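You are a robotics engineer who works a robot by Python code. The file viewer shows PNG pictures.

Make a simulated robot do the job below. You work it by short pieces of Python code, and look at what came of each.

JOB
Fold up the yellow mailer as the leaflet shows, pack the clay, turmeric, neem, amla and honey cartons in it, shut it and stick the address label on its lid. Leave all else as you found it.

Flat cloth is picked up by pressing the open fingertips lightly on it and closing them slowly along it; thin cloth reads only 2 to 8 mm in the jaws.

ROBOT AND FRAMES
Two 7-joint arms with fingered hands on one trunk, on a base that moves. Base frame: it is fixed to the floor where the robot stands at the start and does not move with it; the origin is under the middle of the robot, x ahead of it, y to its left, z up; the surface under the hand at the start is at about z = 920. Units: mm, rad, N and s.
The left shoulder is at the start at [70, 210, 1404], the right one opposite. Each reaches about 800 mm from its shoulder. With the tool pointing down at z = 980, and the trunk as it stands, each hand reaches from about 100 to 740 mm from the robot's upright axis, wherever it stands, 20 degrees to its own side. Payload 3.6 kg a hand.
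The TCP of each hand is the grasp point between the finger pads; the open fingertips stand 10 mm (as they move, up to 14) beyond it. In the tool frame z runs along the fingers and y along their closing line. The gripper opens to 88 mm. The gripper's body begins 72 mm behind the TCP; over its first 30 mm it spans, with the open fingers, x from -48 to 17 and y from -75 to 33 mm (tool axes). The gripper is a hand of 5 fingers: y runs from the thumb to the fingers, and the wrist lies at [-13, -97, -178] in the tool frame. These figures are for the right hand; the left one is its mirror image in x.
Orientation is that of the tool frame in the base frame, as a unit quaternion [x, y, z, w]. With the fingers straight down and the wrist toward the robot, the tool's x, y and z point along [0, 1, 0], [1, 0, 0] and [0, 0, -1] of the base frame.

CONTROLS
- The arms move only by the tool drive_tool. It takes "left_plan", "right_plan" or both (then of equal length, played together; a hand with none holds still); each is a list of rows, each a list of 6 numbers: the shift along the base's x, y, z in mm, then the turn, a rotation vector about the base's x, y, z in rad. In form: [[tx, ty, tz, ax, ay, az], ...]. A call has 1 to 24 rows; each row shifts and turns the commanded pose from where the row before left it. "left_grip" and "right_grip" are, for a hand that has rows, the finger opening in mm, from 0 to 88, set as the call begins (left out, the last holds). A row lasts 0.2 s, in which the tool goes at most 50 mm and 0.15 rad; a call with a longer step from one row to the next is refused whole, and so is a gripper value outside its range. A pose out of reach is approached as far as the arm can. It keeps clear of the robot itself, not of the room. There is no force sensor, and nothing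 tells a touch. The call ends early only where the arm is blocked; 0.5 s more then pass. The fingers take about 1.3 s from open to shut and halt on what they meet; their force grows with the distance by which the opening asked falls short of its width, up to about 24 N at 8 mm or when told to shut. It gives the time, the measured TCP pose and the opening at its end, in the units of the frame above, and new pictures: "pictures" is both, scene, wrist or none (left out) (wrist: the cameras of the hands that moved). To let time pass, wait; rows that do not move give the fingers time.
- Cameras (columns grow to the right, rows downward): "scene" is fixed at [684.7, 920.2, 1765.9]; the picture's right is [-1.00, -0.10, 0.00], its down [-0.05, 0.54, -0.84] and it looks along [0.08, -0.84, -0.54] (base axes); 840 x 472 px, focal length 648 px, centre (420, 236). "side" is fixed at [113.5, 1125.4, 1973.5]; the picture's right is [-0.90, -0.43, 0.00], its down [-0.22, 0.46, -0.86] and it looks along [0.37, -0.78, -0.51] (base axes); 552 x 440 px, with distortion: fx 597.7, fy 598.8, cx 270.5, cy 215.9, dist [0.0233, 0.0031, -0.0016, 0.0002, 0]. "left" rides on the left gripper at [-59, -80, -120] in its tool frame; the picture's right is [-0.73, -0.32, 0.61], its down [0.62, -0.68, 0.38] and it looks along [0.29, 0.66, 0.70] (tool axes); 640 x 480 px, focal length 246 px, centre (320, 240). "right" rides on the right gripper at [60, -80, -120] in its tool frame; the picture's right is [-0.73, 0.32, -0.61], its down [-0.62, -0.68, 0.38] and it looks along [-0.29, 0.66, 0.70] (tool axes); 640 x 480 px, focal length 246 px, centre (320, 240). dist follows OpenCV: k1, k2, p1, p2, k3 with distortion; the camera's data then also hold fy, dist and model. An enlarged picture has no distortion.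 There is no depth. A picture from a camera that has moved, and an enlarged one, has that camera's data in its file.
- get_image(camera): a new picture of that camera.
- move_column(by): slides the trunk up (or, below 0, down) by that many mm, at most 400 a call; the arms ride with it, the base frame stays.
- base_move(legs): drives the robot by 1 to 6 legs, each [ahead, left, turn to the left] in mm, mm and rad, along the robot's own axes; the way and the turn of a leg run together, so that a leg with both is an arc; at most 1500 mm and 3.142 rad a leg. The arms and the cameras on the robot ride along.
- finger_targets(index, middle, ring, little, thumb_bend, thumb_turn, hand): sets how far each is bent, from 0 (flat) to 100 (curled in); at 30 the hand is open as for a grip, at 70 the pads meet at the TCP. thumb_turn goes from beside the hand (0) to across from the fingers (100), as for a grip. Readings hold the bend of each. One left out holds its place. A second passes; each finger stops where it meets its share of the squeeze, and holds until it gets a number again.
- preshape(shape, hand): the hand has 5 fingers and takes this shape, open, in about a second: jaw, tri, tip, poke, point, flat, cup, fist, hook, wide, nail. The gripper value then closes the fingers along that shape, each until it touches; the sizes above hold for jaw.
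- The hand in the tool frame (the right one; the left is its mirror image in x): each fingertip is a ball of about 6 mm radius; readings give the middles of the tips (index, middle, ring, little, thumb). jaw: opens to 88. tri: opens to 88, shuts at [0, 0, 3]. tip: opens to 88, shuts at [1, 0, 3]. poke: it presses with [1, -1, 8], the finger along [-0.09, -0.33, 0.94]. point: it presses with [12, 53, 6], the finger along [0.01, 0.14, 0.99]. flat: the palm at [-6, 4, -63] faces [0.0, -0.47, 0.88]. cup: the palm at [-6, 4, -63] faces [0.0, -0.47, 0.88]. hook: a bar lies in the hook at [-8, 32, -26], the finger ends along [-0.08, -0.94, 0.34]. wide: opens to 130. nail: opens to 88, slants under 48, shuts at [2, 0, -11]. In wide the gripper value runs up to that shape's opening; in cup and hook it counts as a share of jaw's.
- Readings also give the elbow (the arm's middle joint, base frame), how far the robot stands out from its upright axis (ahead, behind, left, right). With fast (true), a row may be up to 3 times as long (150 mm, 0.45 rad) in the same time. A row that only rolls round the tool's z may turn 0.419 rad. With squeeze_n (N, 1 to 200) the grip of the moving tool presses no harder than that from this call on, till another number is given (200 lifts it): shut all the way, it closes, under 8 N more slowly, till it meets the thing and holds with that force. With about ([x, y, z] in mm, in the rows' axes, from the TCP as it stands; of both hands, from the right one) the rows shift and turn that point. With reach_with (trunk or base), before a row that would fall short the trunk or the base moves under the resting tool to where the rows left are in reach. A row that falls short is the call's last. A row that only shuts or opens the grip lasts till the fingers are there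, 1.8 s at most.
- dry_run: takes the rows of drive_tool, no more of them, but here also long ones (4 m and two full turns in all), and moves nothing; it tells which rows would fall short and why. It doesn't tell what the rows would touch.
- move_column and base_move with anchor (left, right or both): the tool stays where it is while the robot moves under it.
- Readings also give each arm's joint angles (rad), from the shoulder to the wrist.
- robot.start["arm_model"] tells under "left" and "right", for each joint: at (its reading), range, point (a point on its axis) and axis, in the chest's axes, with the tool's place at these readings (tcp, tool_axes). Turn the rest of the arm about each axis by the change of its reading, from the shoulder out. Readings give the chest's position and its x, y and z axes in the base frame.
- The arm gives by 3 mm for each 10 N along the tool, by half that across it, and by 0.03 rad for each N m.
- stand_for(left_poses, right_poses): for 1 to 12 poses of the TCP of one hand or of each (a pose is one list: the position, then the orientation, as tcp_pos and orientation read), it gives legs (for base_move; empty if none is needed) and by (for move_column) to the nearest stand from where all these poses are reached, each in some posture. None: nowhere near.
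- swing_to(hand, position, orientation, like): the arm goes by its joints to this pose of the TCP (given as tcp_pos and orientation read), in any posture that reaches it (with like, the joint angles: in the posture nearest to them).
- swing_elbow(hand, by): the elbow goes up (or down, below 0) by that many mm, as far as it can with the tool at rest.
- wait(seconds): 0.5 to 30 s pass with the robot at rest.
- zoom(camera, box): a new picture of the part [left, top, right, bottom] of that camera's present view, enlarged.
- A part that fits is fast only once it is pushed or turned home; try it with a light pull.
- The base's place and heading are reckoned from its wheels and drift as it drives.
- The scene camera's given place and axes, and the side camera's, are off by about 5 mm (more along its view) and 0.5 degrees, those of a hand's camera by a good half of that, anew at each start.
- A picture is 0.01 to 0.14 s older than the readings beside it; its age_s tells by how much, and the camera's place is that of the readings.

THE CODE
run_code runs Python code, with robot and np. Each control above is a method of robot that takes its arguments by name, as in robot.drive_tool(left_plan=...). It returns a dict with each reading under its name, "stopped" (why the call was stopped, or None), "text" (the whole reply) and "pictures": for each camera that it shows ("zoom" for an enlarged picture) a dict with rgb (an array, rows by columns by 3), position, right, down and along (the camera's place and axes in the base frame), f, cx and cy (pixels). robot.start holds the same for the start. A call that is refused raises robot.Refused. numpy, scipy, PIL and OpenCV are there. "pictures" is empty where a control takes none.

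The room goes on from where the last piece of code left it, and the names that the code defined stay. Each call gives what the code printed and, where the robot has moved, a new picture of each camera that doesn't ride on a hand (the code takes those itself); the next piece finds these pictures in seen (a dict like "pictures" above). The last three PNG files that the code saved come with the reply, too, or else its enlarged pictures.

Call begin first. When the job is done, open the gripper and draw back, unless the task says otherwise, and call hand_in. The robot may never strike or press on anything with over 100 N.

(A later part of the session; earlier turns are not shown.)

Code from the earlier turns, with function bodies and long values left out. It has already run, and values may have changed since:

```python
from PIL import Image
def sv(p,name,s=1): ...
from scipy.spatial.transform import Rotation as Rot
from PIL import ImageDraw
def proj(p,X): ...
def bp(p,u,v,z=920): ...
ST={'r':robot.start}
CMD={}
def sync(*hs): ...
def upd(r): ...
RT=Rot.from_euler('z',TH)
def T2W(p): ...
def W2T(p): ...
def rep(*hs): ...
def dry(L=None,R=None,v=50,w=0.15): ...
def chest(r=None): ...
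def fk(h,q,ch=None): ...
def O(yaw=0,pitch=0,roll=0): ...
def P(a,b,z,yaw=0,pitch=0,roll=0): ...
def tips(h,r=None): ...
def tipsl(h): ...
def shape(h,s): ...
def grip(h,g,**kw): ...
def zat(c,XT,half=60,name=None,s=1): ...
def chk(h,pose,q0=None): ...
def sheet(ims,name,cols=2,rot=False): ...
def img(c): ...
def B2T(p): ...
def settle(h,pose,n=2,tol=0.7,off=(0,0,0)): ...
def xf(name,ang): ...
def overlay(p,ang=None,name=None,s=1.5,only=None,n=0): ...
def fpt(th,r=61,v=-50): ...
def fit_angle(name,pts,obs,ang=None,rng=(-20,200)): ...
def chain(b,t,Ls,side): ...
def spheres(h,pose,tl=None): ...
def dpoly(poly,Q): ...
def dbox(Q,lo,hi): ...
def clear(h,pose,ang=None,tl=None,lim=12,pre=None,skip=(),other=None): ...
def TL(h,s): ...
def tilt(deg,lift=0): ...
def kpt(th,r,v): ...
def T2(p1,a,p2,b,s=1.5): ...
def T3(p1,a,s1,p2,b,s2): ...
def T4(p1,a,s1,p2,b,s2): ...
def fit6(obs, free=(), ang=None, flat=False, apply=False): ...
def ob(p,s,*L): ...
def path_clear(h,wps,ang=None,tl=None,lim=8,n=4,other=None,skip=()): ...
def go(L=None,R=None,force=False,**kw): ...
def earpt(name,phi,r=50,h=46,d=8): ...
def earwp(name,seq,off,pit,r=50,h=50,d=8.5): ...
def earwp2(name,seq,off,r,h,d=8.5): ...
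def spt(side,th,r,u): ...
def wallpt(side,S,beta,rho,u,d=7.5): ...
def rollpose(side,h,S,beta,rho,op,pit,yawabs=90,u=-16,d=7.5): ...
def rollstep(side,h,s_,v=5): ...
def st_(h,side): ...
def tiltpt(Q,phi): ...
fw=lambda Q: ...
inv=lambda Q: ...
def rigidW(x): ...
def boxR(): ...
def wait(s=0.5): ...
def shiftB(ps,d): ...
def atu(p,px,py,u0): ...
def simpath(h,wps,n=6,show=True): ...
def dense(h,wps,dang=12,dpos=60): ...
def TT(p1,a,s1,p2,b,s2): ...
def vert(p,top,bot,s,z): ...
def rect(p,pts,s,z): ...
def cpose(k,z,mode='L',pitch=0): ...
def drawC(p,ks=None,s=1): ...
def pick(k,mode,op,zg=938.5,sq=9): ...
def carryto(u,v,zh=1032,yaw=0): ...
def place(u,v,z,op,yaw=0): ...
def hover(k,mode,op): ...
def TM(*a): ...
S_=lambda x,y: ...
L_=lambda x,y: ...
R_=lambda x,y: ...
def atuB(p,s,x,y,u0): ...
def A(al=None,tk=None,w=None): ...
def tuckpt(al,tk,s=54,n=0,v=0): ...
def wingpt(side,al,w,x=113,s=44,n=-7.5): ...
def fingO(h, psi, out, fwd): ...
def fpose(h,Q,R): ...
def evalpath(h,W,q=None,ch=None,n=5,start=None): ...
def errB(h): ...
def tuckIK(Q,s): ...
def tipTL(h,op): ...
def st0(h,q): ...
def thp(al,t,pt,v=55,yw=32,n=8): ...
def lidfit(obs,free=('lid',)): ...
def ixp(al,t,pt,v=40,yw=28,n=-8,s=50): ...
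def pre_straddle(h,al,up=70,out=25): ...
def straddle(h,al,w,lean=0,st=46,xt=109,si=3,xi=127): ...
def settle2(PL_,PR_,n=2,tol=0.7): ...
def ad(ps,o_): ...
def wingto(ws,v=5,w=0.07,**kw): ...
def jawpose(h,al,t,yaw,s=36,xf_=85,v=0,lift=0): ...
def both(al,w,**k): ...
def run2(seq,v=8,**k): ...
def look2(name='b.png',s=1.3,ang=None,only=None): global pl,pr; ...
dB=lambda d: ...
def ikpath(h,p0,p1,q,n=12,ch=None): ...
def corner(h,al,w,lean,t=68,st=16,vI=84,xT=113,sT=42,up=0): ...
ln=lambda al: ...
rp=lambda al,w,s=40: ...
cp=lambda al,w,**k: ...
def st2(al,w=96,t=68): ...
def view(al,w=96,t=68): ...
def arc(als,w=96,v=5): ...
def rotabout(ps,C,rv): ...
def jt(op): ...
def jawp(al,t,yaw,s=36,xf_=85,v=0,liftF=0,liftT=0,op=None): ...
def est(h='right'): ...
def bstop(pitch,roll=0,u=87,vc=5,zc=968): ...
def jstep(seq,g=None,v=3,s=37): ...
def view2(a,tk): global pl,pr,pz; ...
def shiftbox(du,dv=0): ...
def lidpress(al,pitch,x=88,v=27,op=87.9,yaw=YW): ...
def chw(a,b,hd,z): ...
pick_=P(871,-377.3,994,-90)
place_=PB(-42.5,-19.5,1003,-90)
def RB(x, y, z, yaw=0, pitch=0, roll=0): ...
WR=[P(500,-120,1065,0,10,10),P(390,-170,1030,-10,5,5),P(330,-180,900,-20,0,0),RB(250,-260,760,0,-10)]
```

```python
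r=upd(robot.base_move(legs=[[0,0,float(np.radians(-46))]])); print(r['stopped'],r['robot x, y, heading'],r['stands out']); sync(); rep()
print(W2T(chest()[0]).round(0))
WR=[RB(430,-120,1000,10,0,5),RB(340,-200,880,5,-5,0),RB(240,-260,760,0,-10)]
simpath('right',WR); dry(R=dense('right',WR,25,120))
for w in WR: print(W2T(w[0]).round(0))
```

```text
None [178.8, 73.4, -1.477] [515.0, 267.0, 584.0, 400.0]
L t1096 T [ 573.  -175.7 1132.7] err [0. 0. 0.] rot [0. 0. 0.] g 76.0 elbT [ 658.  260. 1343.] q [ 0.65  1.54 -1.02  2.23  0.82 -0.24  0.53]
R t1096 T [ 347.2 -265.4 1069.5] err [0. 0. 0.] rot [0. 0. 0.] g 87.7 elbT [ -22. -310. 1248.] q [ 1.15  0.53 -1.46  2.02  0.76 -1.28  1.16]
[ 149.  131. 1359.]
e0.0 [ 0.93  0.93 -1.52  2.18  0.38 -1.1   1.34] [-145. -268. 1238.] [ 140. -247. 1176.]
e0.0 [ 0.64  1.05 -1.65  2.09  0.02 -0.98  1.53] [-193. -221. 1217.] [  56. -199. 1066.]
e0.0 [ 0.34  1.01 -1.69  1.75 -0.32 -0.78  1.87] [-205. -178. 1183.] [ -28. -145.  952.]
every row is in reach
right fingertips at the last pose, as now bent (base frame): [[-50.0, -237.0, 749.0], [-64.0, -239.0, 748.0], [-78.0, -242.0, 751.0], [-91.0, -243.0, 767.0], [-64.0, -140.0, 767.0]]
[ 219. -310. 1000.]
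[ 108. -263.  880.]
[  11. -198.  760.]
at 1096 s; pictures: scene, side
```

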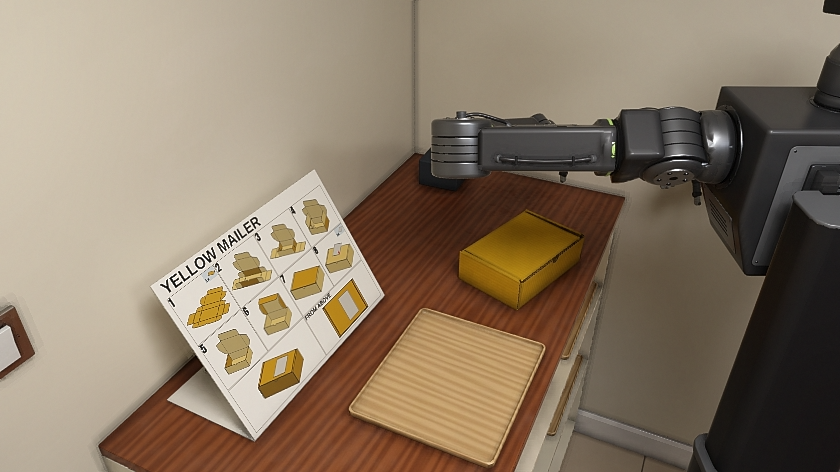

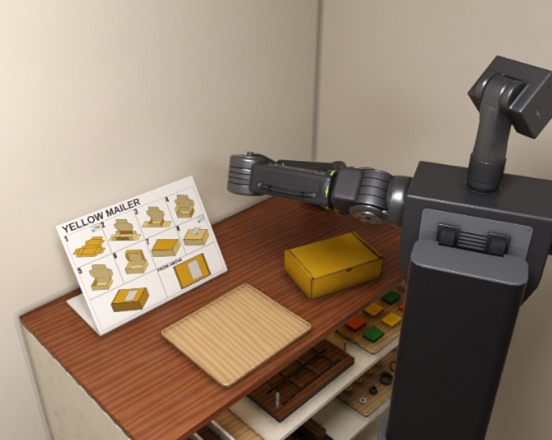

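```python
WR=[RB(430,-120,1000,10,0,5),RB(340,-200,880,5,-5,0),RB(240,-260,760,0,-10),RB(150,-280,720,0,-15)]
simpath('right',WR)
go(R=dense('right',WR[:2]),v=35); p1=img('right')
go(R=dense('right',WR[2:]),v=35); p2=img('right')
sheet([p1,p2],'a.png'); print(ST['r']['stands out'],tips('right').round(0))
zb=zat('scene',B2T([0,0,970]),80); overlay(zb,name='b.png',s=1.5,only=['lid','TL','TR','F','SL'])
```

```text
e0.0 [ 0.93  0.93 -1.52  2.18  0.38 -1.1   1.34] [-145. -268. 1238.] [ 140. -247. 1176.]
e0.0 [ 0.64  1.05 -1.65  2.09  0.02 -0.98  1.53] [-193. -221. 1217.] [  56. -199. 1066.]
e0.0 [ 0.34  1.01 -1.69  1.75 -0.32 -0.78  1.87] [-205. -178. 1183.] [ -28. -145.  952.]
e0.0 [ 0.18  0.98 -1.71  1.63 -0.5  -0.73  2.04] [-214. -149. 1169.] [-78. -88. 917.]
R t1099 T [ 106.3 -264.   879.6] err [-1.6 -1.2 -0.4] rot [ 0.3  0.1 -0.2] g 87.7 elbT [-197. -225. 1217.] q [ 0.66  1.05 -1.67  2.09  0.02 -0.99  1.54]
R t1102 T [ -48.1 -124.9  721.2] err [-2.3  0.5  1.2] rot [-0.2  0.  -0. ] g 87.7 elbT [-217. -156. 1168.] q [ 0.19  0.98 -1.73  1.64 -0.5  -0.75  2.05]
[507.0, 267.0, 583.0, 518.0] [[ -23. -165.  708.]
 [ -36. -172.  705.]
 [ -49. -179.  708.]
 [ -59. -186.  725.]
 [ -69.  -80.  734.]]
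at 1102 s; pictures: scene, side, a.png, b.png
```

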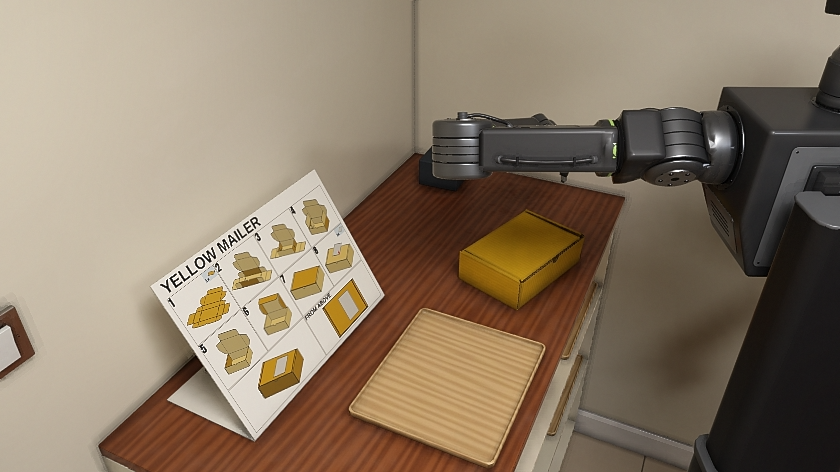

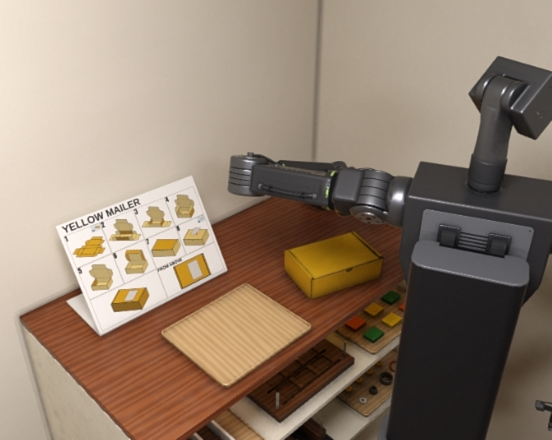

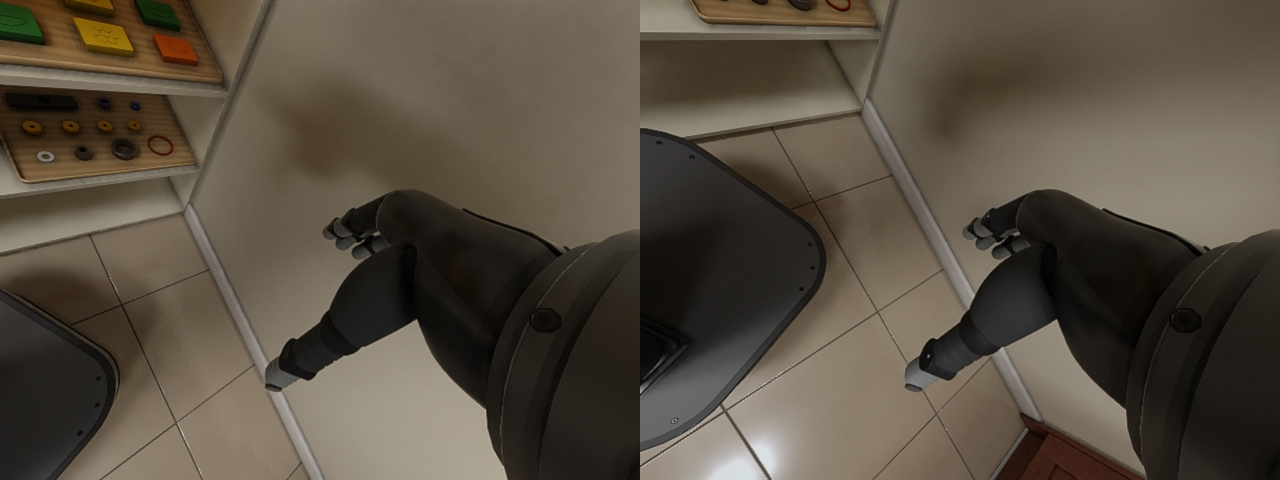

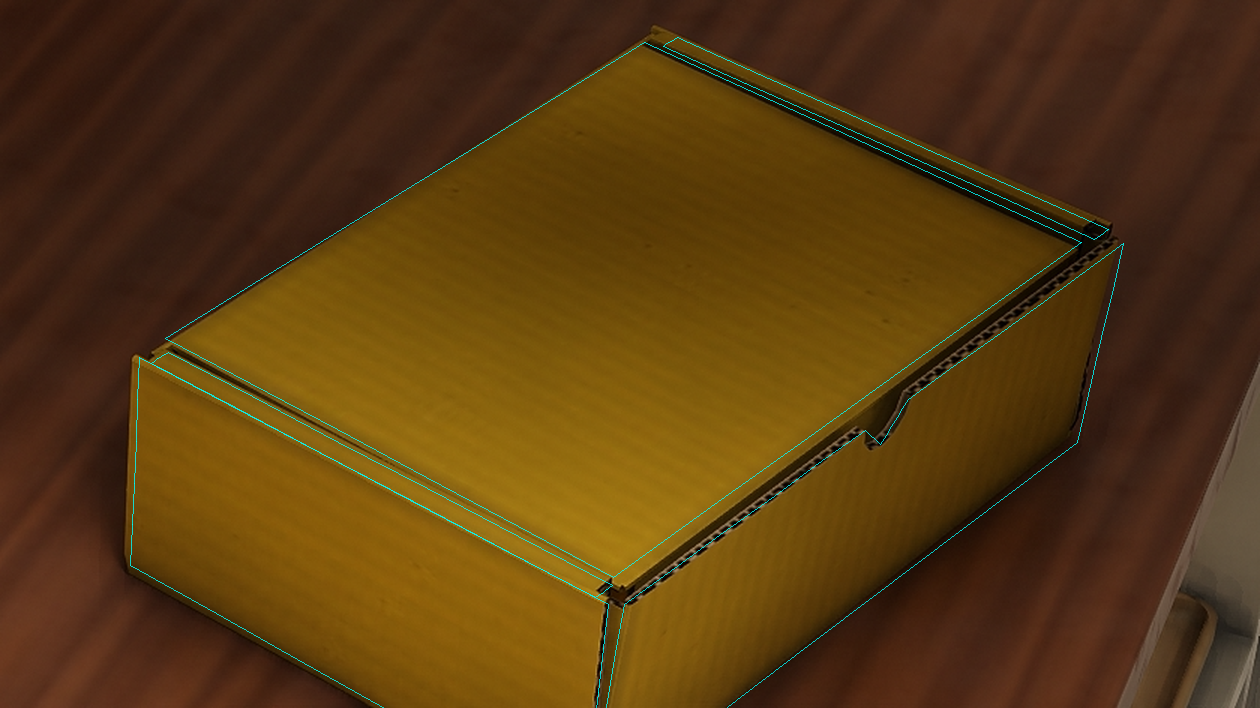

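```python
print([W2T(bp(p2,x,y,0)).round(0) for x,y in [(385,430),(358,472),(305,272),(222,112),(50,140)]])
print([W2T(bp(p2,x,y,280)).round(0) for x,y in [(0,130),(50,145),(165,215),(185,260),(160,315),(40,428)]])
ps=RB(150,-280,720,-70,-10); print(chk('right',ps))
go(R=dense('right',[ps]),v=35); p3=img('right'); sv(p3,'a.png',1.5)
```

```text
[array([-878., -452.,    0.]), array([-889., -278.,    0.]), array([-159., -466.,    0.]), array([ 511., -472.,   -0.]), array([508.,  11.,   0.])]
[array([369.,  40., 280.]), array([330.,  -8., 280.]), array([ 147., -113.,  280.]), array([  47., -104.,  280.]), array([-29., -21., 280.]), array([-92., 176., 280.])]
e0.0 q[-0.01  0.83 -1.4   1.64 -0.11 -1.24  2.71] elb[-198. -110. 1132.] wr[ -9. -71. 912.]
R t1104 T [ -48.1 -125.3  720.7] err [-2.9  0.4  0.7] rot [-0.2  0.1 -0.1] g 87.7 elbT [-202. -111. 1132.] q [-0.02  0.83 -1.4   1.64 -0.12 -1.24  2.72]
at 1105 s; pictures: scene, side, a.png
```

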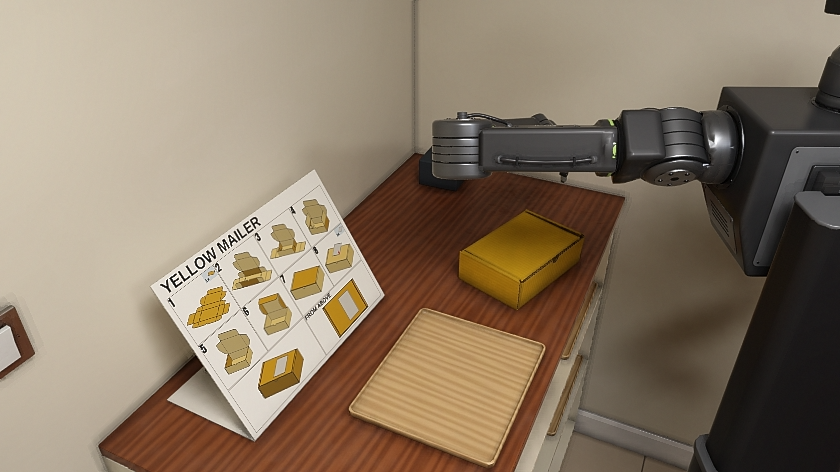

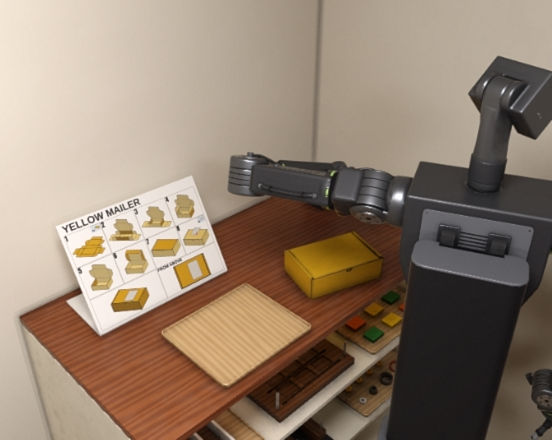

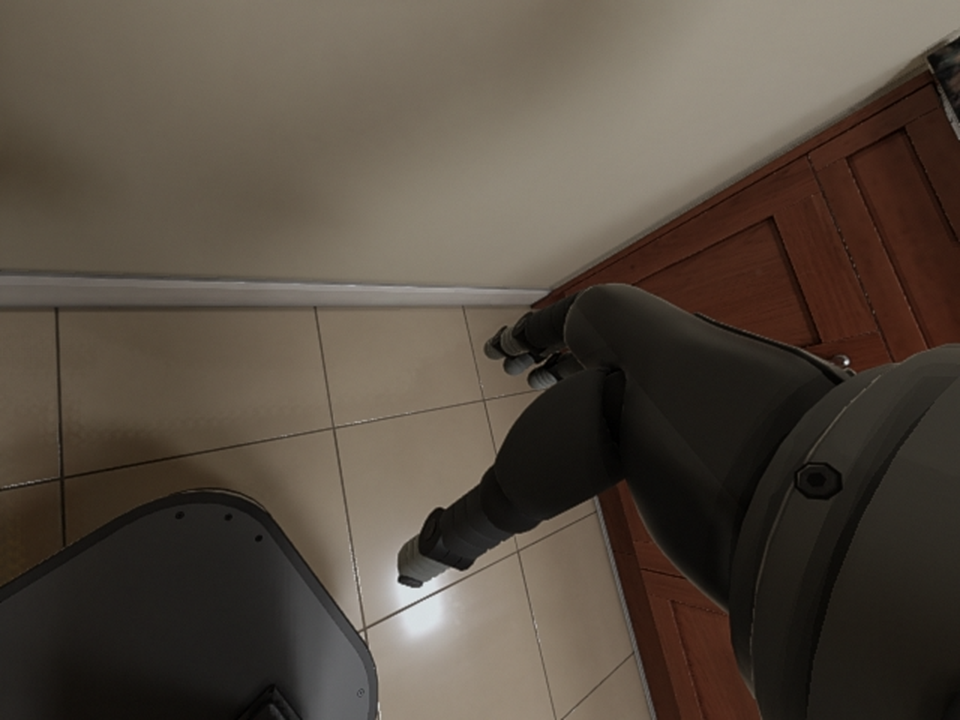

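```python
go(R=dense('right',[RB(150,-280,720,-20,-15)]),v=35,quiet=True)
ps=P(760,-30,1110,-88,0); print(chk('left',ps)); go(L=dense('left',[ps]),v=35)
r=upd(robot.base_move(legs=[[165,-85,0]])); print(r['stopped'],r['robot x, y, heading'],r['stands out']); sync()
r=upd(robot.move_column(by=-40)); sync(); rep(); print(W2T(chest()[0]).round(0))
pl=img('left'); overlay(pl,name='a.png',s=1.5,only=['lid','TL','TR','F'])
```

```text
e0.1 q[ 0.66  1.78 -1.04  1.8   2.05 -0.59 -0.63] elb[ 638.  304. 1399.] wr[ 769.   67. 1288.]
L t1110 T [ 761.5  -32.3 1112. ] err [ 1.5 -2.3  2. ] rot [-0.  -0.  -0.1] g 76.0 elbT [ 637.  303. 1399.] q [ 0.67  1.78 -1.05  1.79  2.06 -0.6  -0.64]
None [109.1, -98.9, -1.477] [464.0, 267.0, 593.0, 512.0]
L t1113 T [ 753.7 -218.5 1073.1] err [0. 0. 0.] rot [0. 0. 0.] g 76.0 elbT [ 631.  115. 1358.] q [ 0.66  1.78 -1.05  1.79  2.06 -0.6  -0.64]
R t1113 T [ -54.6 -312.4  680.3] err [0. 0. 0.] rot [0. 0. 0.] g 87.7 elbT [-223. -327. 1123.] q [ 0.1   0.96 -1.62  1.64 -0.39 -0.87  2.23]
[ 140.  -55. 1320.]
at 1113 s; pictures: scene, side, a.png
```

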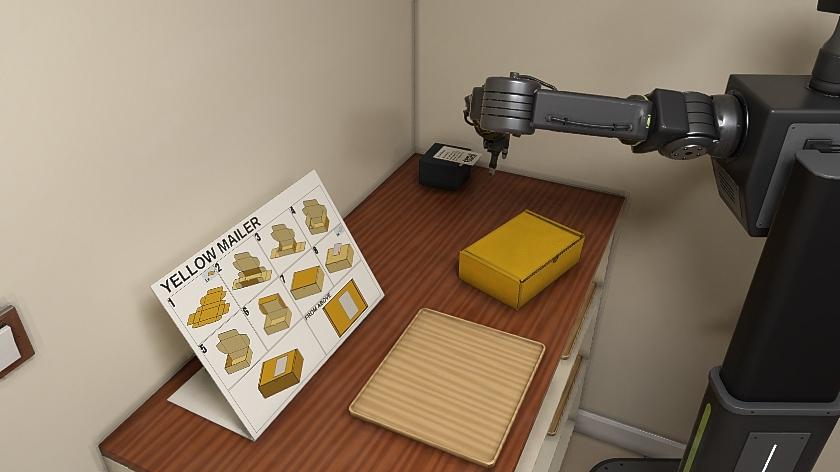

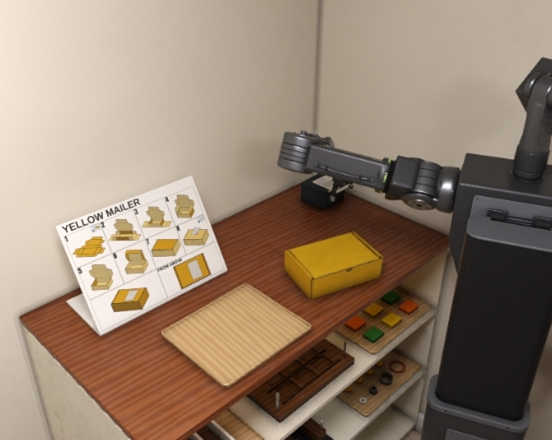

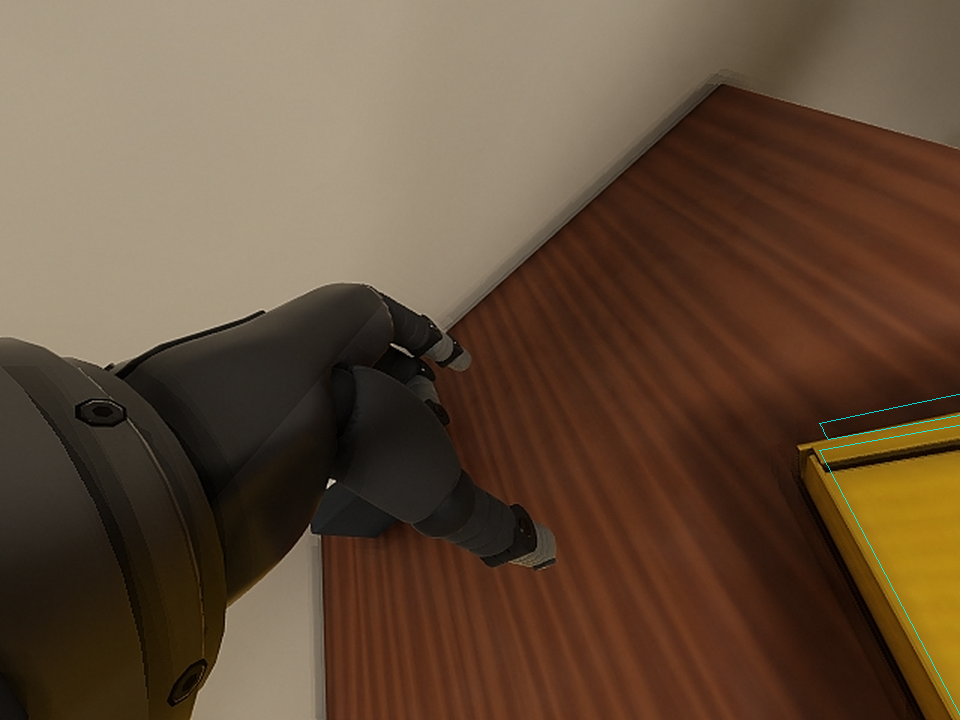

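```python
ps=P(880,-250,1060,-40,8); print(chk('left',ps)); go(L=dense('left',[ps]),v=35)
la1=zat('left',[912,-376,991],100); sv(la1,'a.png',1.5)
ps=P(850,-330,1050,-10,8); print(chk('left',ps))
ps=P(900,-365,1075,-75,5); print(chk('left',ps)); go(L=dense('left',[ps]),v=25)
la2=zat('left',[890,-376,991],100); sv(la2,'b.png',1.5)
```

```text
e0.1 q[ 0.53  1.54 -0.82  1.56  1.01 -0.62  0.77] elb[ 651.   78. 1305.] wr[ 796. -163. 1223.]
L t1116 T [ 880.3 -251.2 1057. ] err [ 0.3 -1.2 -3. ] rot [-0.1 -0.2 -0.1] g 76.0 elbT [ 648.   77. 1305.] q [ 0.56  1.55 -0.87  1.56  1.   -0.6   0.78]
e0.1 q[ 0.75  1.13 -0.8   1.52  0.5  -1.32  1.32] elb[ 654.  -15. 1225.] wr[ 733. -297. 1213.]
e0.3 q[ 1.03  1.01 -0.75  0.78  1.54 -0.99 -0.65] elb[ 657.  -68. 1245.] wr[ 883. -254. 1244.]
L t1117 T [ 900.  -365.5 1073.6] err [-0.  -0.5 -1.4] rot [-0.3 -0.1 -0.2] g 76.0 elbT [ 653.  -67. 1243.] q [ 1.01  1.01 -0.72  0.79  1.54 -1.   -0.66]
at 1117 s; pictures: scene, side, a.png, b.png
```

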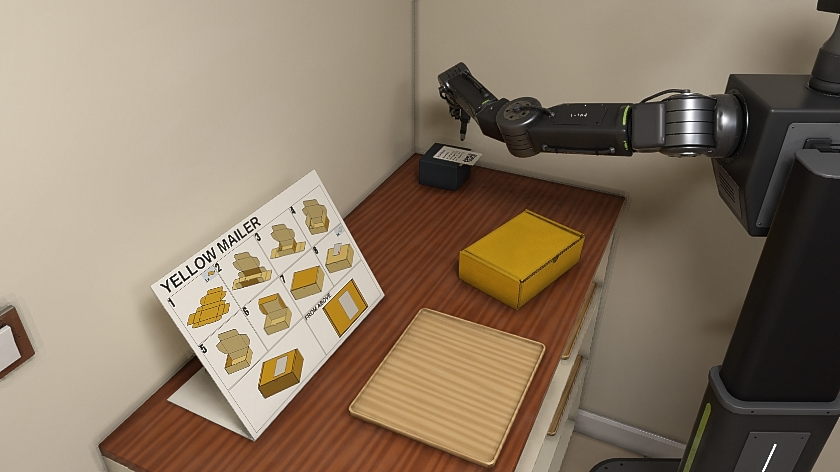

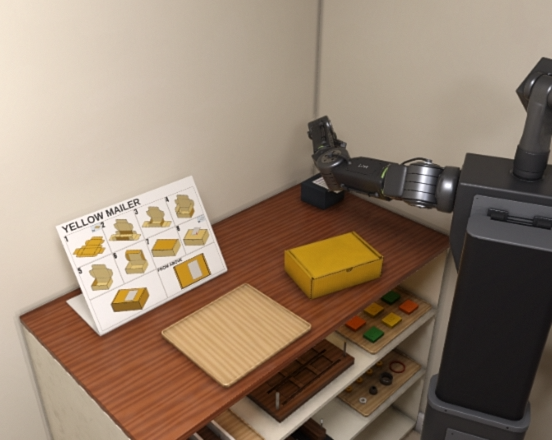

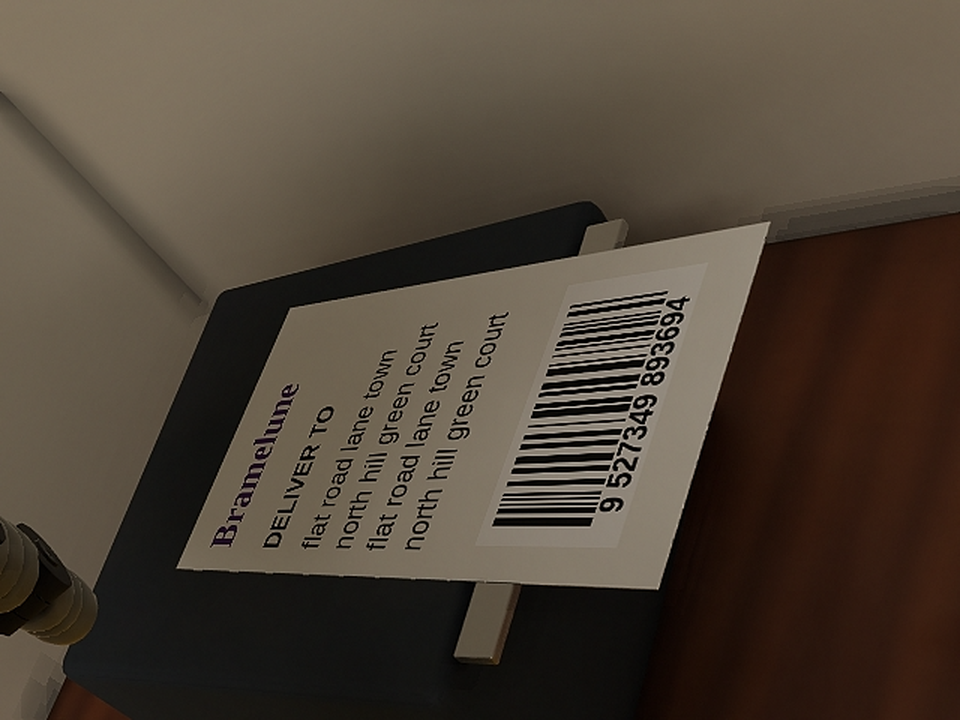

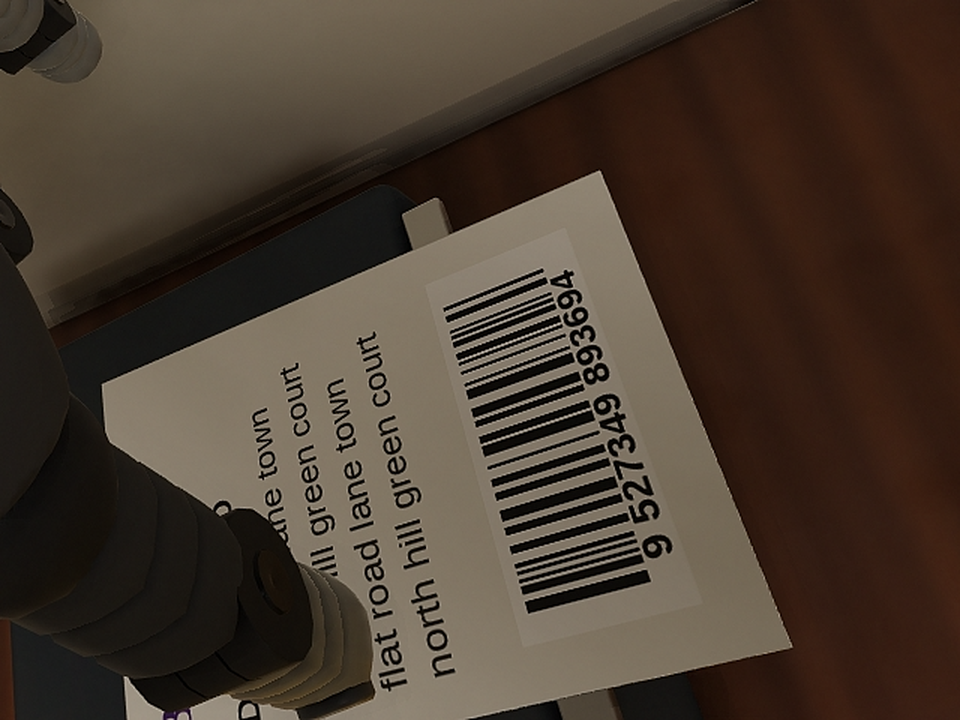

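```python
for nm,a,b in [('far right',(289,308),(101,383)),('near right',(770,222),(600,171)),('near left',(658,589),(792,648)),('bar right front',(622,219),(437,198)),('bar r back',(585,226),(402,213))]:
    print(nm,TT(la1,a,1.5,la2,b,1.5))
for zz in (989,991,993):
    print(zz,rect(la1,[(176,568),(289,308),(770,222),(658,589)],1.5,zz),[W2T(bp(la2,x/1.5,y/1.5,zz)).round(1)[:2].tolist() for x,y in [(101,383),(600,171),(792,648)]])
print([W2T(bp(la1,x/1.5,y/1.5,989)).round(1)[:2].tolist() for x,y in [(492,657),(454,656),(622,219)]])
shape('left','tri'); TR={}
for g in (70,76,88):
    grip('left',g); wait(0.5); TR[g]=tipsl('left').copy(); print(g,TR[g].round(1).tolist(),ST['r']['left_grip_width'])
```

```text
far right (array([ 974.3, -398.3,  994.2]), [0.8, 0.8])
near right (array([ 859.4, -399.4,  995. ]), [0.8, 0.8])
near left (array([ 858. , -323.7,  994.7]), [0.6, 0.6])
bar right front (array([ 889.3, -407.2,  994.8]), [0.9, 0.9])
bar r back (array([ 896.8, -406.9,  995.1]), [1.0, 1.0])
989 {'c': array([ 921.4, -364.5]), 'L': np.float64(118.0), 'W': np.float64(78.5), 'ang': np.float64(0.9)} [[977.7, -401.6], [860.1, -403.2], [858.7, -325.0]]
991 {'c': array([ 919.6, -363. ]), 'L': np.float64(116.7), 'W': np.float64(77.6), 'ang': np.float64(0.9)} [[976.1, -400.5], [859.7, -402.1], [858.3, -324.7]]
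993 {'c': array([ 917.9, -361.5]), 'L': np.float64(115.3), 'W': np.float64(76.7), 'ang': np.float64(0.9)} [[974.5, -399.4], [859.2, -401.0], [857.9, -324.3]]
[[887.3, -310.4], [895.0, -309.8], [894.1, -412.4]]
70 [[-6.4, 40.3, 5.4], [6.9, 39.6, 2.5], [20.8, -6.7, -47.1], [30.5, -7.1, -52.0], [0.3, -39.2, 3.0]] 72.9
76 [[-7.0, 42.8, 4.0], [7.1, 44.0, 2.6], [20.8, -6.7, -47.1], [29.2, -6.9, -52.2], [0.6, -44.7, 2.4]] 77.6
88 [[-7.1, 47.8, 3.3], [6.8, 50.3, 2.9], [20.8, -6.7, -47.1], [29.2, -6.9, -52.2], [-0.4, -51.2, 0.8]] 82.4
at 1123 s; pictures: scene, side
```

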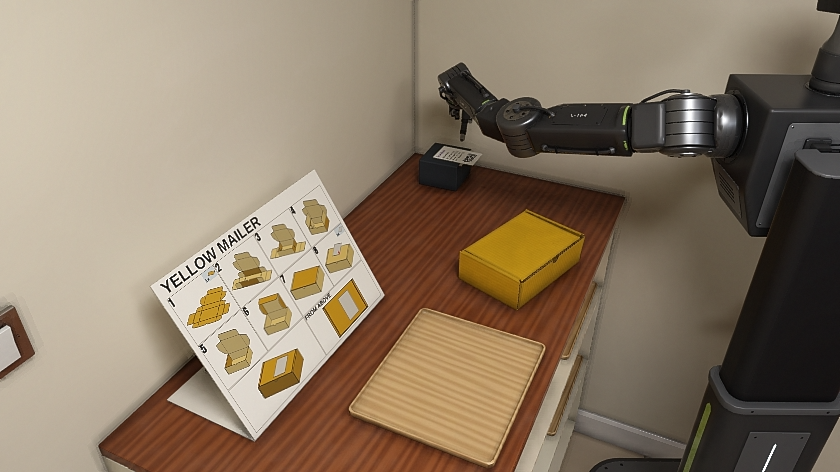

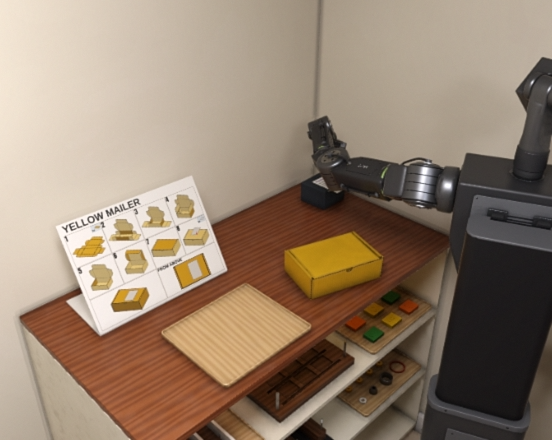

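```python
LY=-89.1
pk=P(870.5,-361.0,996,LY); print(chk('left',pk))
hv=P(870.5,-361.0,1012,LY)
go(L=dense('left',[P(870.5,-361,1040,LY),hv]),v=15); settle('left',hv); oL=CMD['left'][0]-hv[0]; rep('left'); print(tips('left').round(1))
def drawT(p,polys,name,s=1.5,pts=()):
    im=Image.fromarray(p['rgb'].astype(np.uint8)); im=im.resize((int(im.width*s),int(im.height*s)),Image.LANCZOS); d=ImageDraw.Draw(im,'RGBA')
    for pl_ in polys:
        uv=proj(p,T2W(np.array(list(pl_)+[pl_[0]],float)))*s; d.line([tuple(x) for x in uv],fill=(0,255,255,200))
    for q in pts:
        x,y=proj(p,T2W(np.array(q,float)))*s; d.ellipse([x-3,y-3,x+3,y+3],outline=(255,0,0,255))
    if name: im.save(name)
    return im
LAB=[(973.0,-321.9,994.5),(974.2,-397.9,994.5),(859.4,-399.6,994.5),(858.2,-323.6,994.5)]
la3=zat('left',[870,-361,996],130); drawT(la3,[LAB],'a.png',1.6,tips('left')[[0,1,4]])
sv(zat('scene',[880,-375,1000],45),'b.png',1.2)
```

```text
e0.3 q[ 0.99  0.87 -0.73  0.56  1.62 -1.07 -1.04] elb[ 643. -100. 1222.] wr[ 881. -264. 1174.]
L t1124 T [ 871.1 -363.5 1010.2] err [ 0.6 -2.5 -1.8] rot [-0.2  0.1  0.1] g 82.4 elbT [ 645.  -94. 1226.] q [ 0.98  0.9  -0.7   0.62  1.6  -1.09 -1.  ]
L t1126 T [ 871.4 -362.6 1011.8] err [ 0.4 -2.5 -1.3] rot [-0.2  0.1  0.1] g 82.4 elbT [ 642.  -94. 1226.] q [ 0.98  0.9  -0.7   0.62  1.6  -1.09 -1.  ]
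[[ 865.1 -410.6 1008.7]
 [ 879.1 -412.8 1009.1]
 [ 892.1 -355.4 1058.8]
 [ 900.5 -355.  1063.9]
 [ 870.1 -311.5 1010.8]]
at 1126 s; pictures: scene, side, a.png, b.png
```

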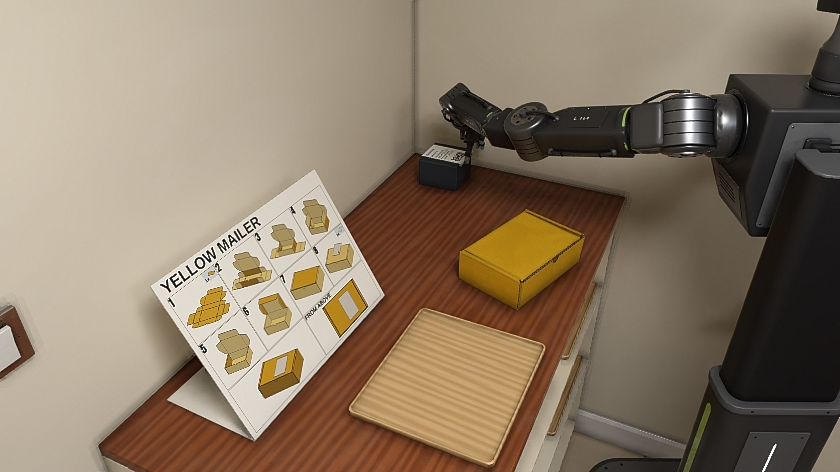

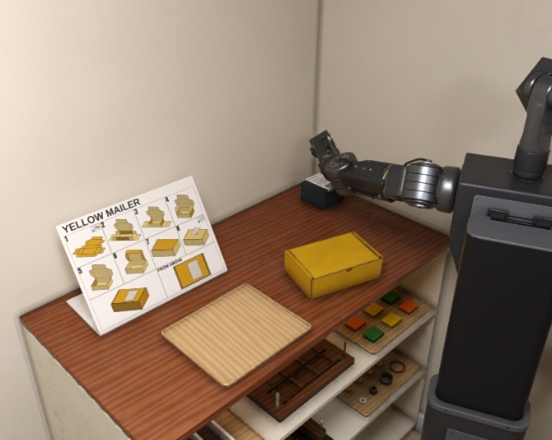

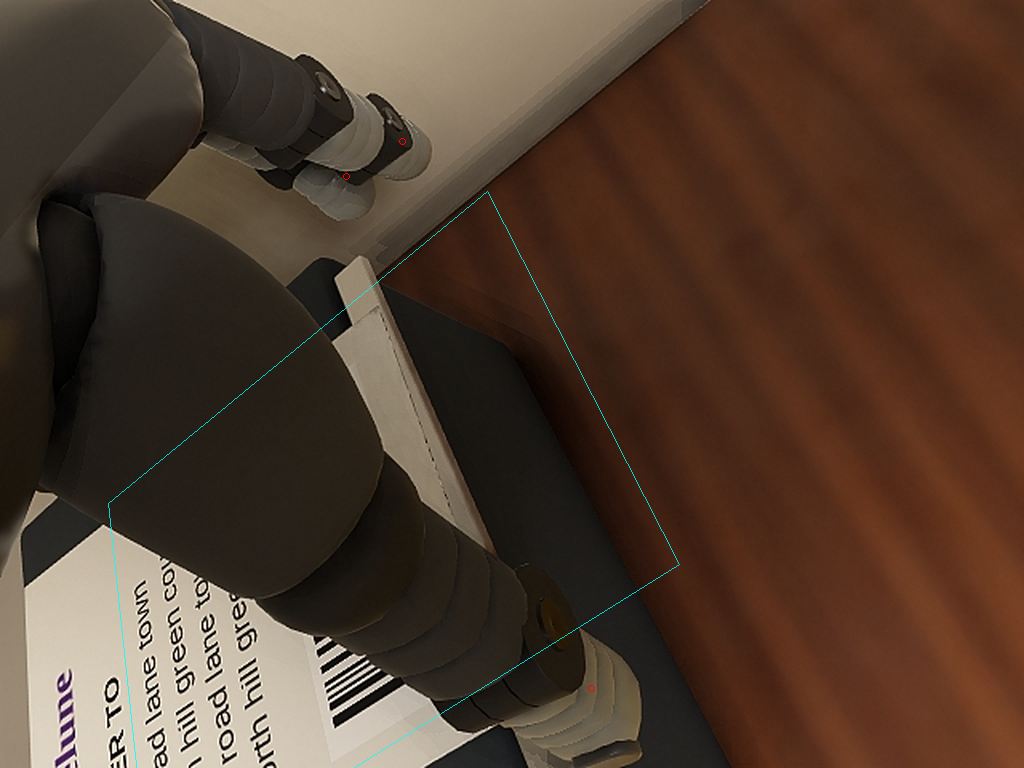

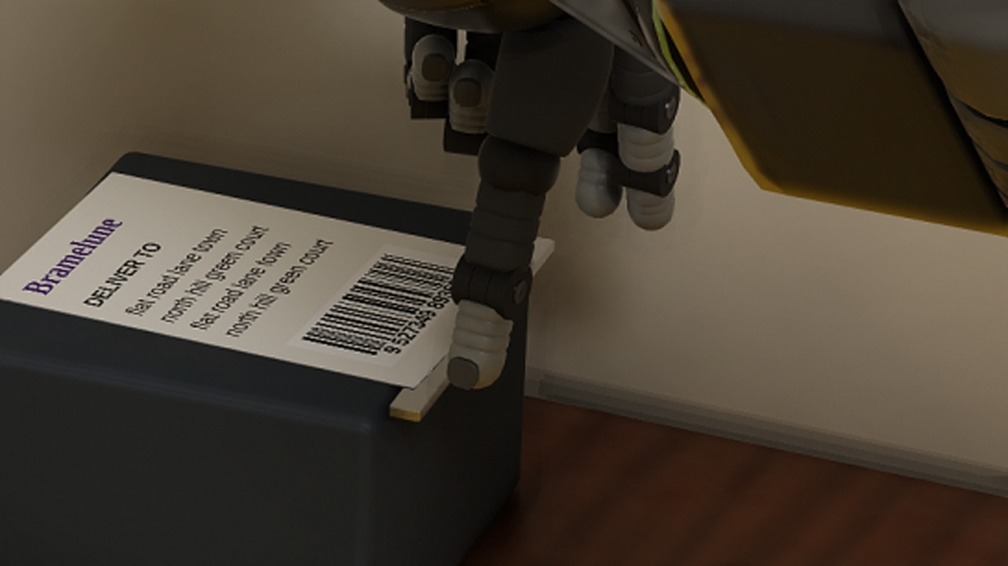

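```python
go(L=P(880,-361,1060,LY),v=15,quiet=True)
ps=P(900,-255,1060,-40,8); go(L=dense('left',[ps]),v=30)
lb1=zat('left',[945,-360,994],100); sv(lb1,'a.png',1.5)
zs1=zat('scene',[935,-375,990],45)
wait(3)
zs2=zat('scene',[935,-375,990],45); sheet([zs1,zs2],'b.png',cols=1)
ps=P(935,-330,1075,-60,8); print(chk('left',ps)); go(L=dense('left',[ps]),v=25)
lb2=zat('left',[935,-360,994],110); sv(lb2,'c.png',1.5)
```

```text
L t1130 T [ 902.3 -255.7 1058.6] err [ 2.3 -0.7 -1.4] rot [-0.2 -0.3 -0.3] g 82.4 elbT [ 650.   66. 1293.] q [ 0.58  1.49 -0.81  1.45  1.09 -0.62  0.62]
e0.0 q[ 0.92  1.11 -0.72  0.89  1.45 -0.84 -0.36] elb[ 660.  -33. 1243.] wr[ 886. -219. 1238.]
L t1134 T [ 937.  -331.  1072.8] err [ 2.  -1.  -2.2] rot [-0.3 -0.3  0.2] g 82.4 elbT [ 657.  -35. 1240.] q [ 0.91  1.11 -0.7   0.89  1.45 -0.83 -0.37]
at 1134 s; pictures: scene, side, a.png, b.png, c.png
```

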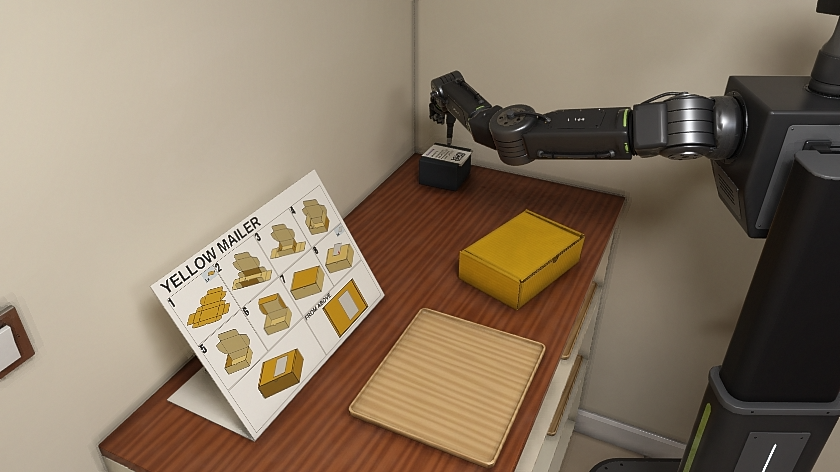

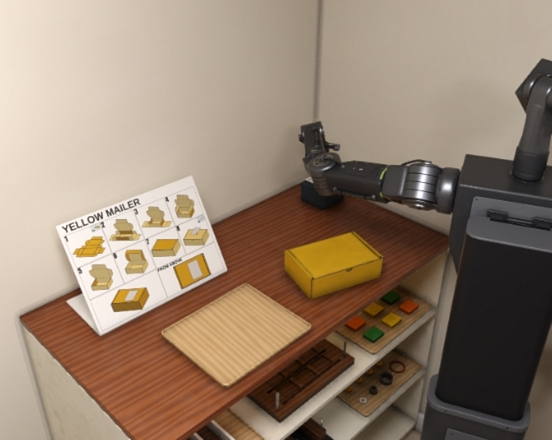

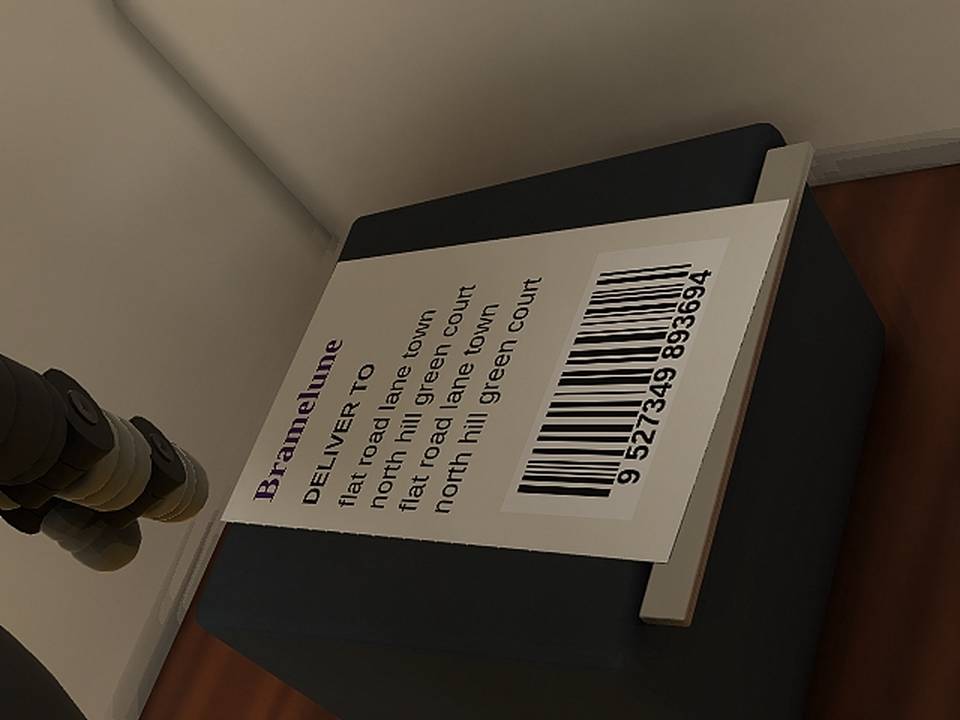

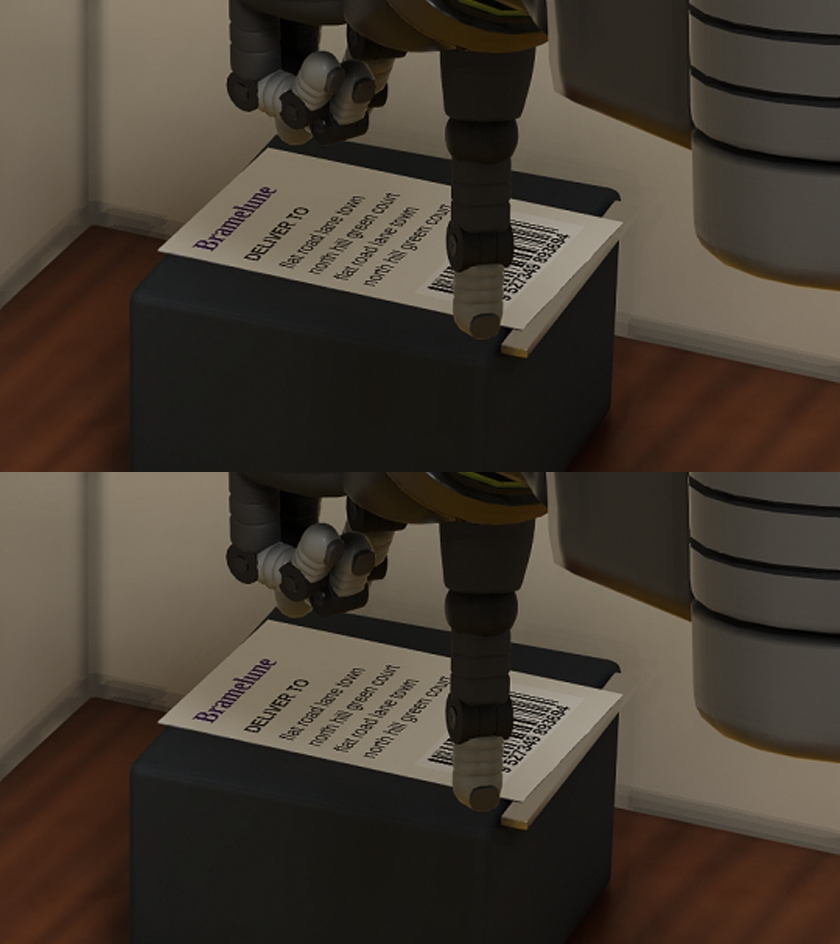

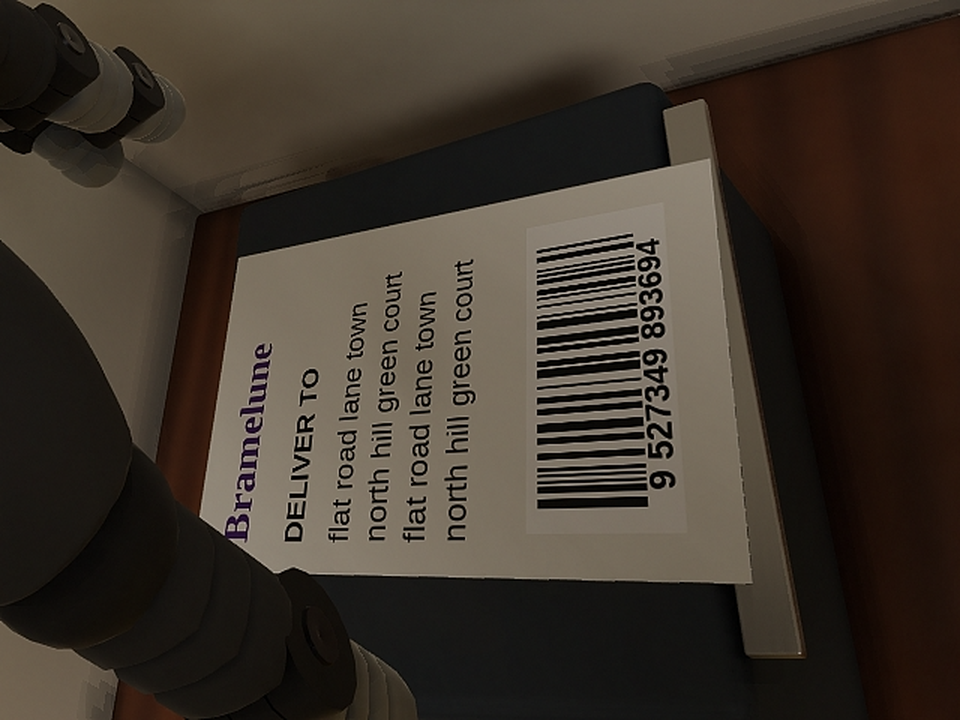

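```python
for nm,a,b in [('far right',(338,262),(238,257)),('near right',(789,199),(710,159)),('near left',(667,563),(751,583)),('bar right front',(810,142),(704,99)),('bar l front',(686,620),(803,653)),('bar l back',(641,616),(747,654))]:
    print(nm,TT(lb1,a,1.5,lb2,b,1.5))
print(rect(lb1,[(221,521),(338,262),(789,199),(667,563)],1.5,994.3),[W2T(bp(lb1,x/1.5,y/1.5,994.3)).round(1)[:2].tolist() for x,y in [(221,521),(338,262),(789,199),(667,563),(352,220),(197,612),(770,125)]])
```

```text
far right (array([1007.9, -397.4,  991.1]), [0.8, 0.8])
near right (array([ 890.2, -396. ,  993. ]), [0.7, 0.7])
near left (array([ 890.7, -319.6,  991.2]), [0.7, 0.7])
bar right front (array([ 890.6, -410.6,  991.9]), [0.7, 0.7])
bar l front (array([ 884.8, -310.1,  990.1]), [0.8, 0.8])
bar l back (array([ 892.4, -309.4,  990.7]), [0.7, 0.7])
{'c': array([ 946.8, -355.7]), 'L': np.float64(114.6), 'W': np.float64(76.7), 'ang': np.float64(0.2)} [[1003.8, -317.0], [1004.5, -393.9], [889.7, -394.1], [889.3, -317.6], [1006.6, -407.7], [997.7, -293.3], [898.7, -413.8]]
at 1134 s; pictures: none, as the robot has not moved
```

```python
shape('left','poke'); wait(0.5); PK=tipsl('left').copy(); print(PK.round(1))
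RK=O(-45,22,0)
def pkp(a,b,z): return (T2W([a,b,z])-RK.apply(PK[0]),RK)
for a in (937,897): print(chk('left',pkp(a,-355.5,999)), clear('left',pkp(a,-355.5,999),None,PK,lim=30))
go(L=dense('left',[pkp(937,-355.5,1035),pkp(937,-355.5,1008)]),v=15); settle('left',pkp(937,-355.5,1008)); oL=CMD['left'][0]-pkp(937,-355.5,1008)[0]
print(tips('left')[0].round(1))
sv(zat('scene',[935,-375,990],45),'a.png',1.2); sv(zat('left',[930,-355,994],110),'b.png',1.4)
```

```text
[[ -1.9   0.8   3.3]
 [  8.5  -3.2 -40.1]
 [ 20.9  -6.5 -46.9]
 [ 31.2  -6.  -51.4]
 [ -6.1  -1.8 -34. ]]
e0.0 q[ 0.66  1.07 -0.72  1.02  0.87 -0.36  0.42] elb[ 645.  -22. 1199.] wr[ 835. -233. 1130.] printer:idxT=-0
e0.0 q[ 0.52  1.14 -0.68  1.27  0.56 -0.44  0.8 ] elb[ 644.    7. 1201.] wr[ 795. -233. 1130.] printer:idxT=-0
L t1138 T [ 937.7 -353.9 1008.7] err [ 0.8 -1.2 -2.1] rot [-0.1  0.1 -0.1] g 0.0 elbT [ 648.  -17. 1205.] q [ 0.67  1.09 -0.75  1.04  0.88 -0.36  0.44]
[ 937.2 -356.4 1008.2]
at 1139 s; pictures: scene, side, a.png, b.png
```

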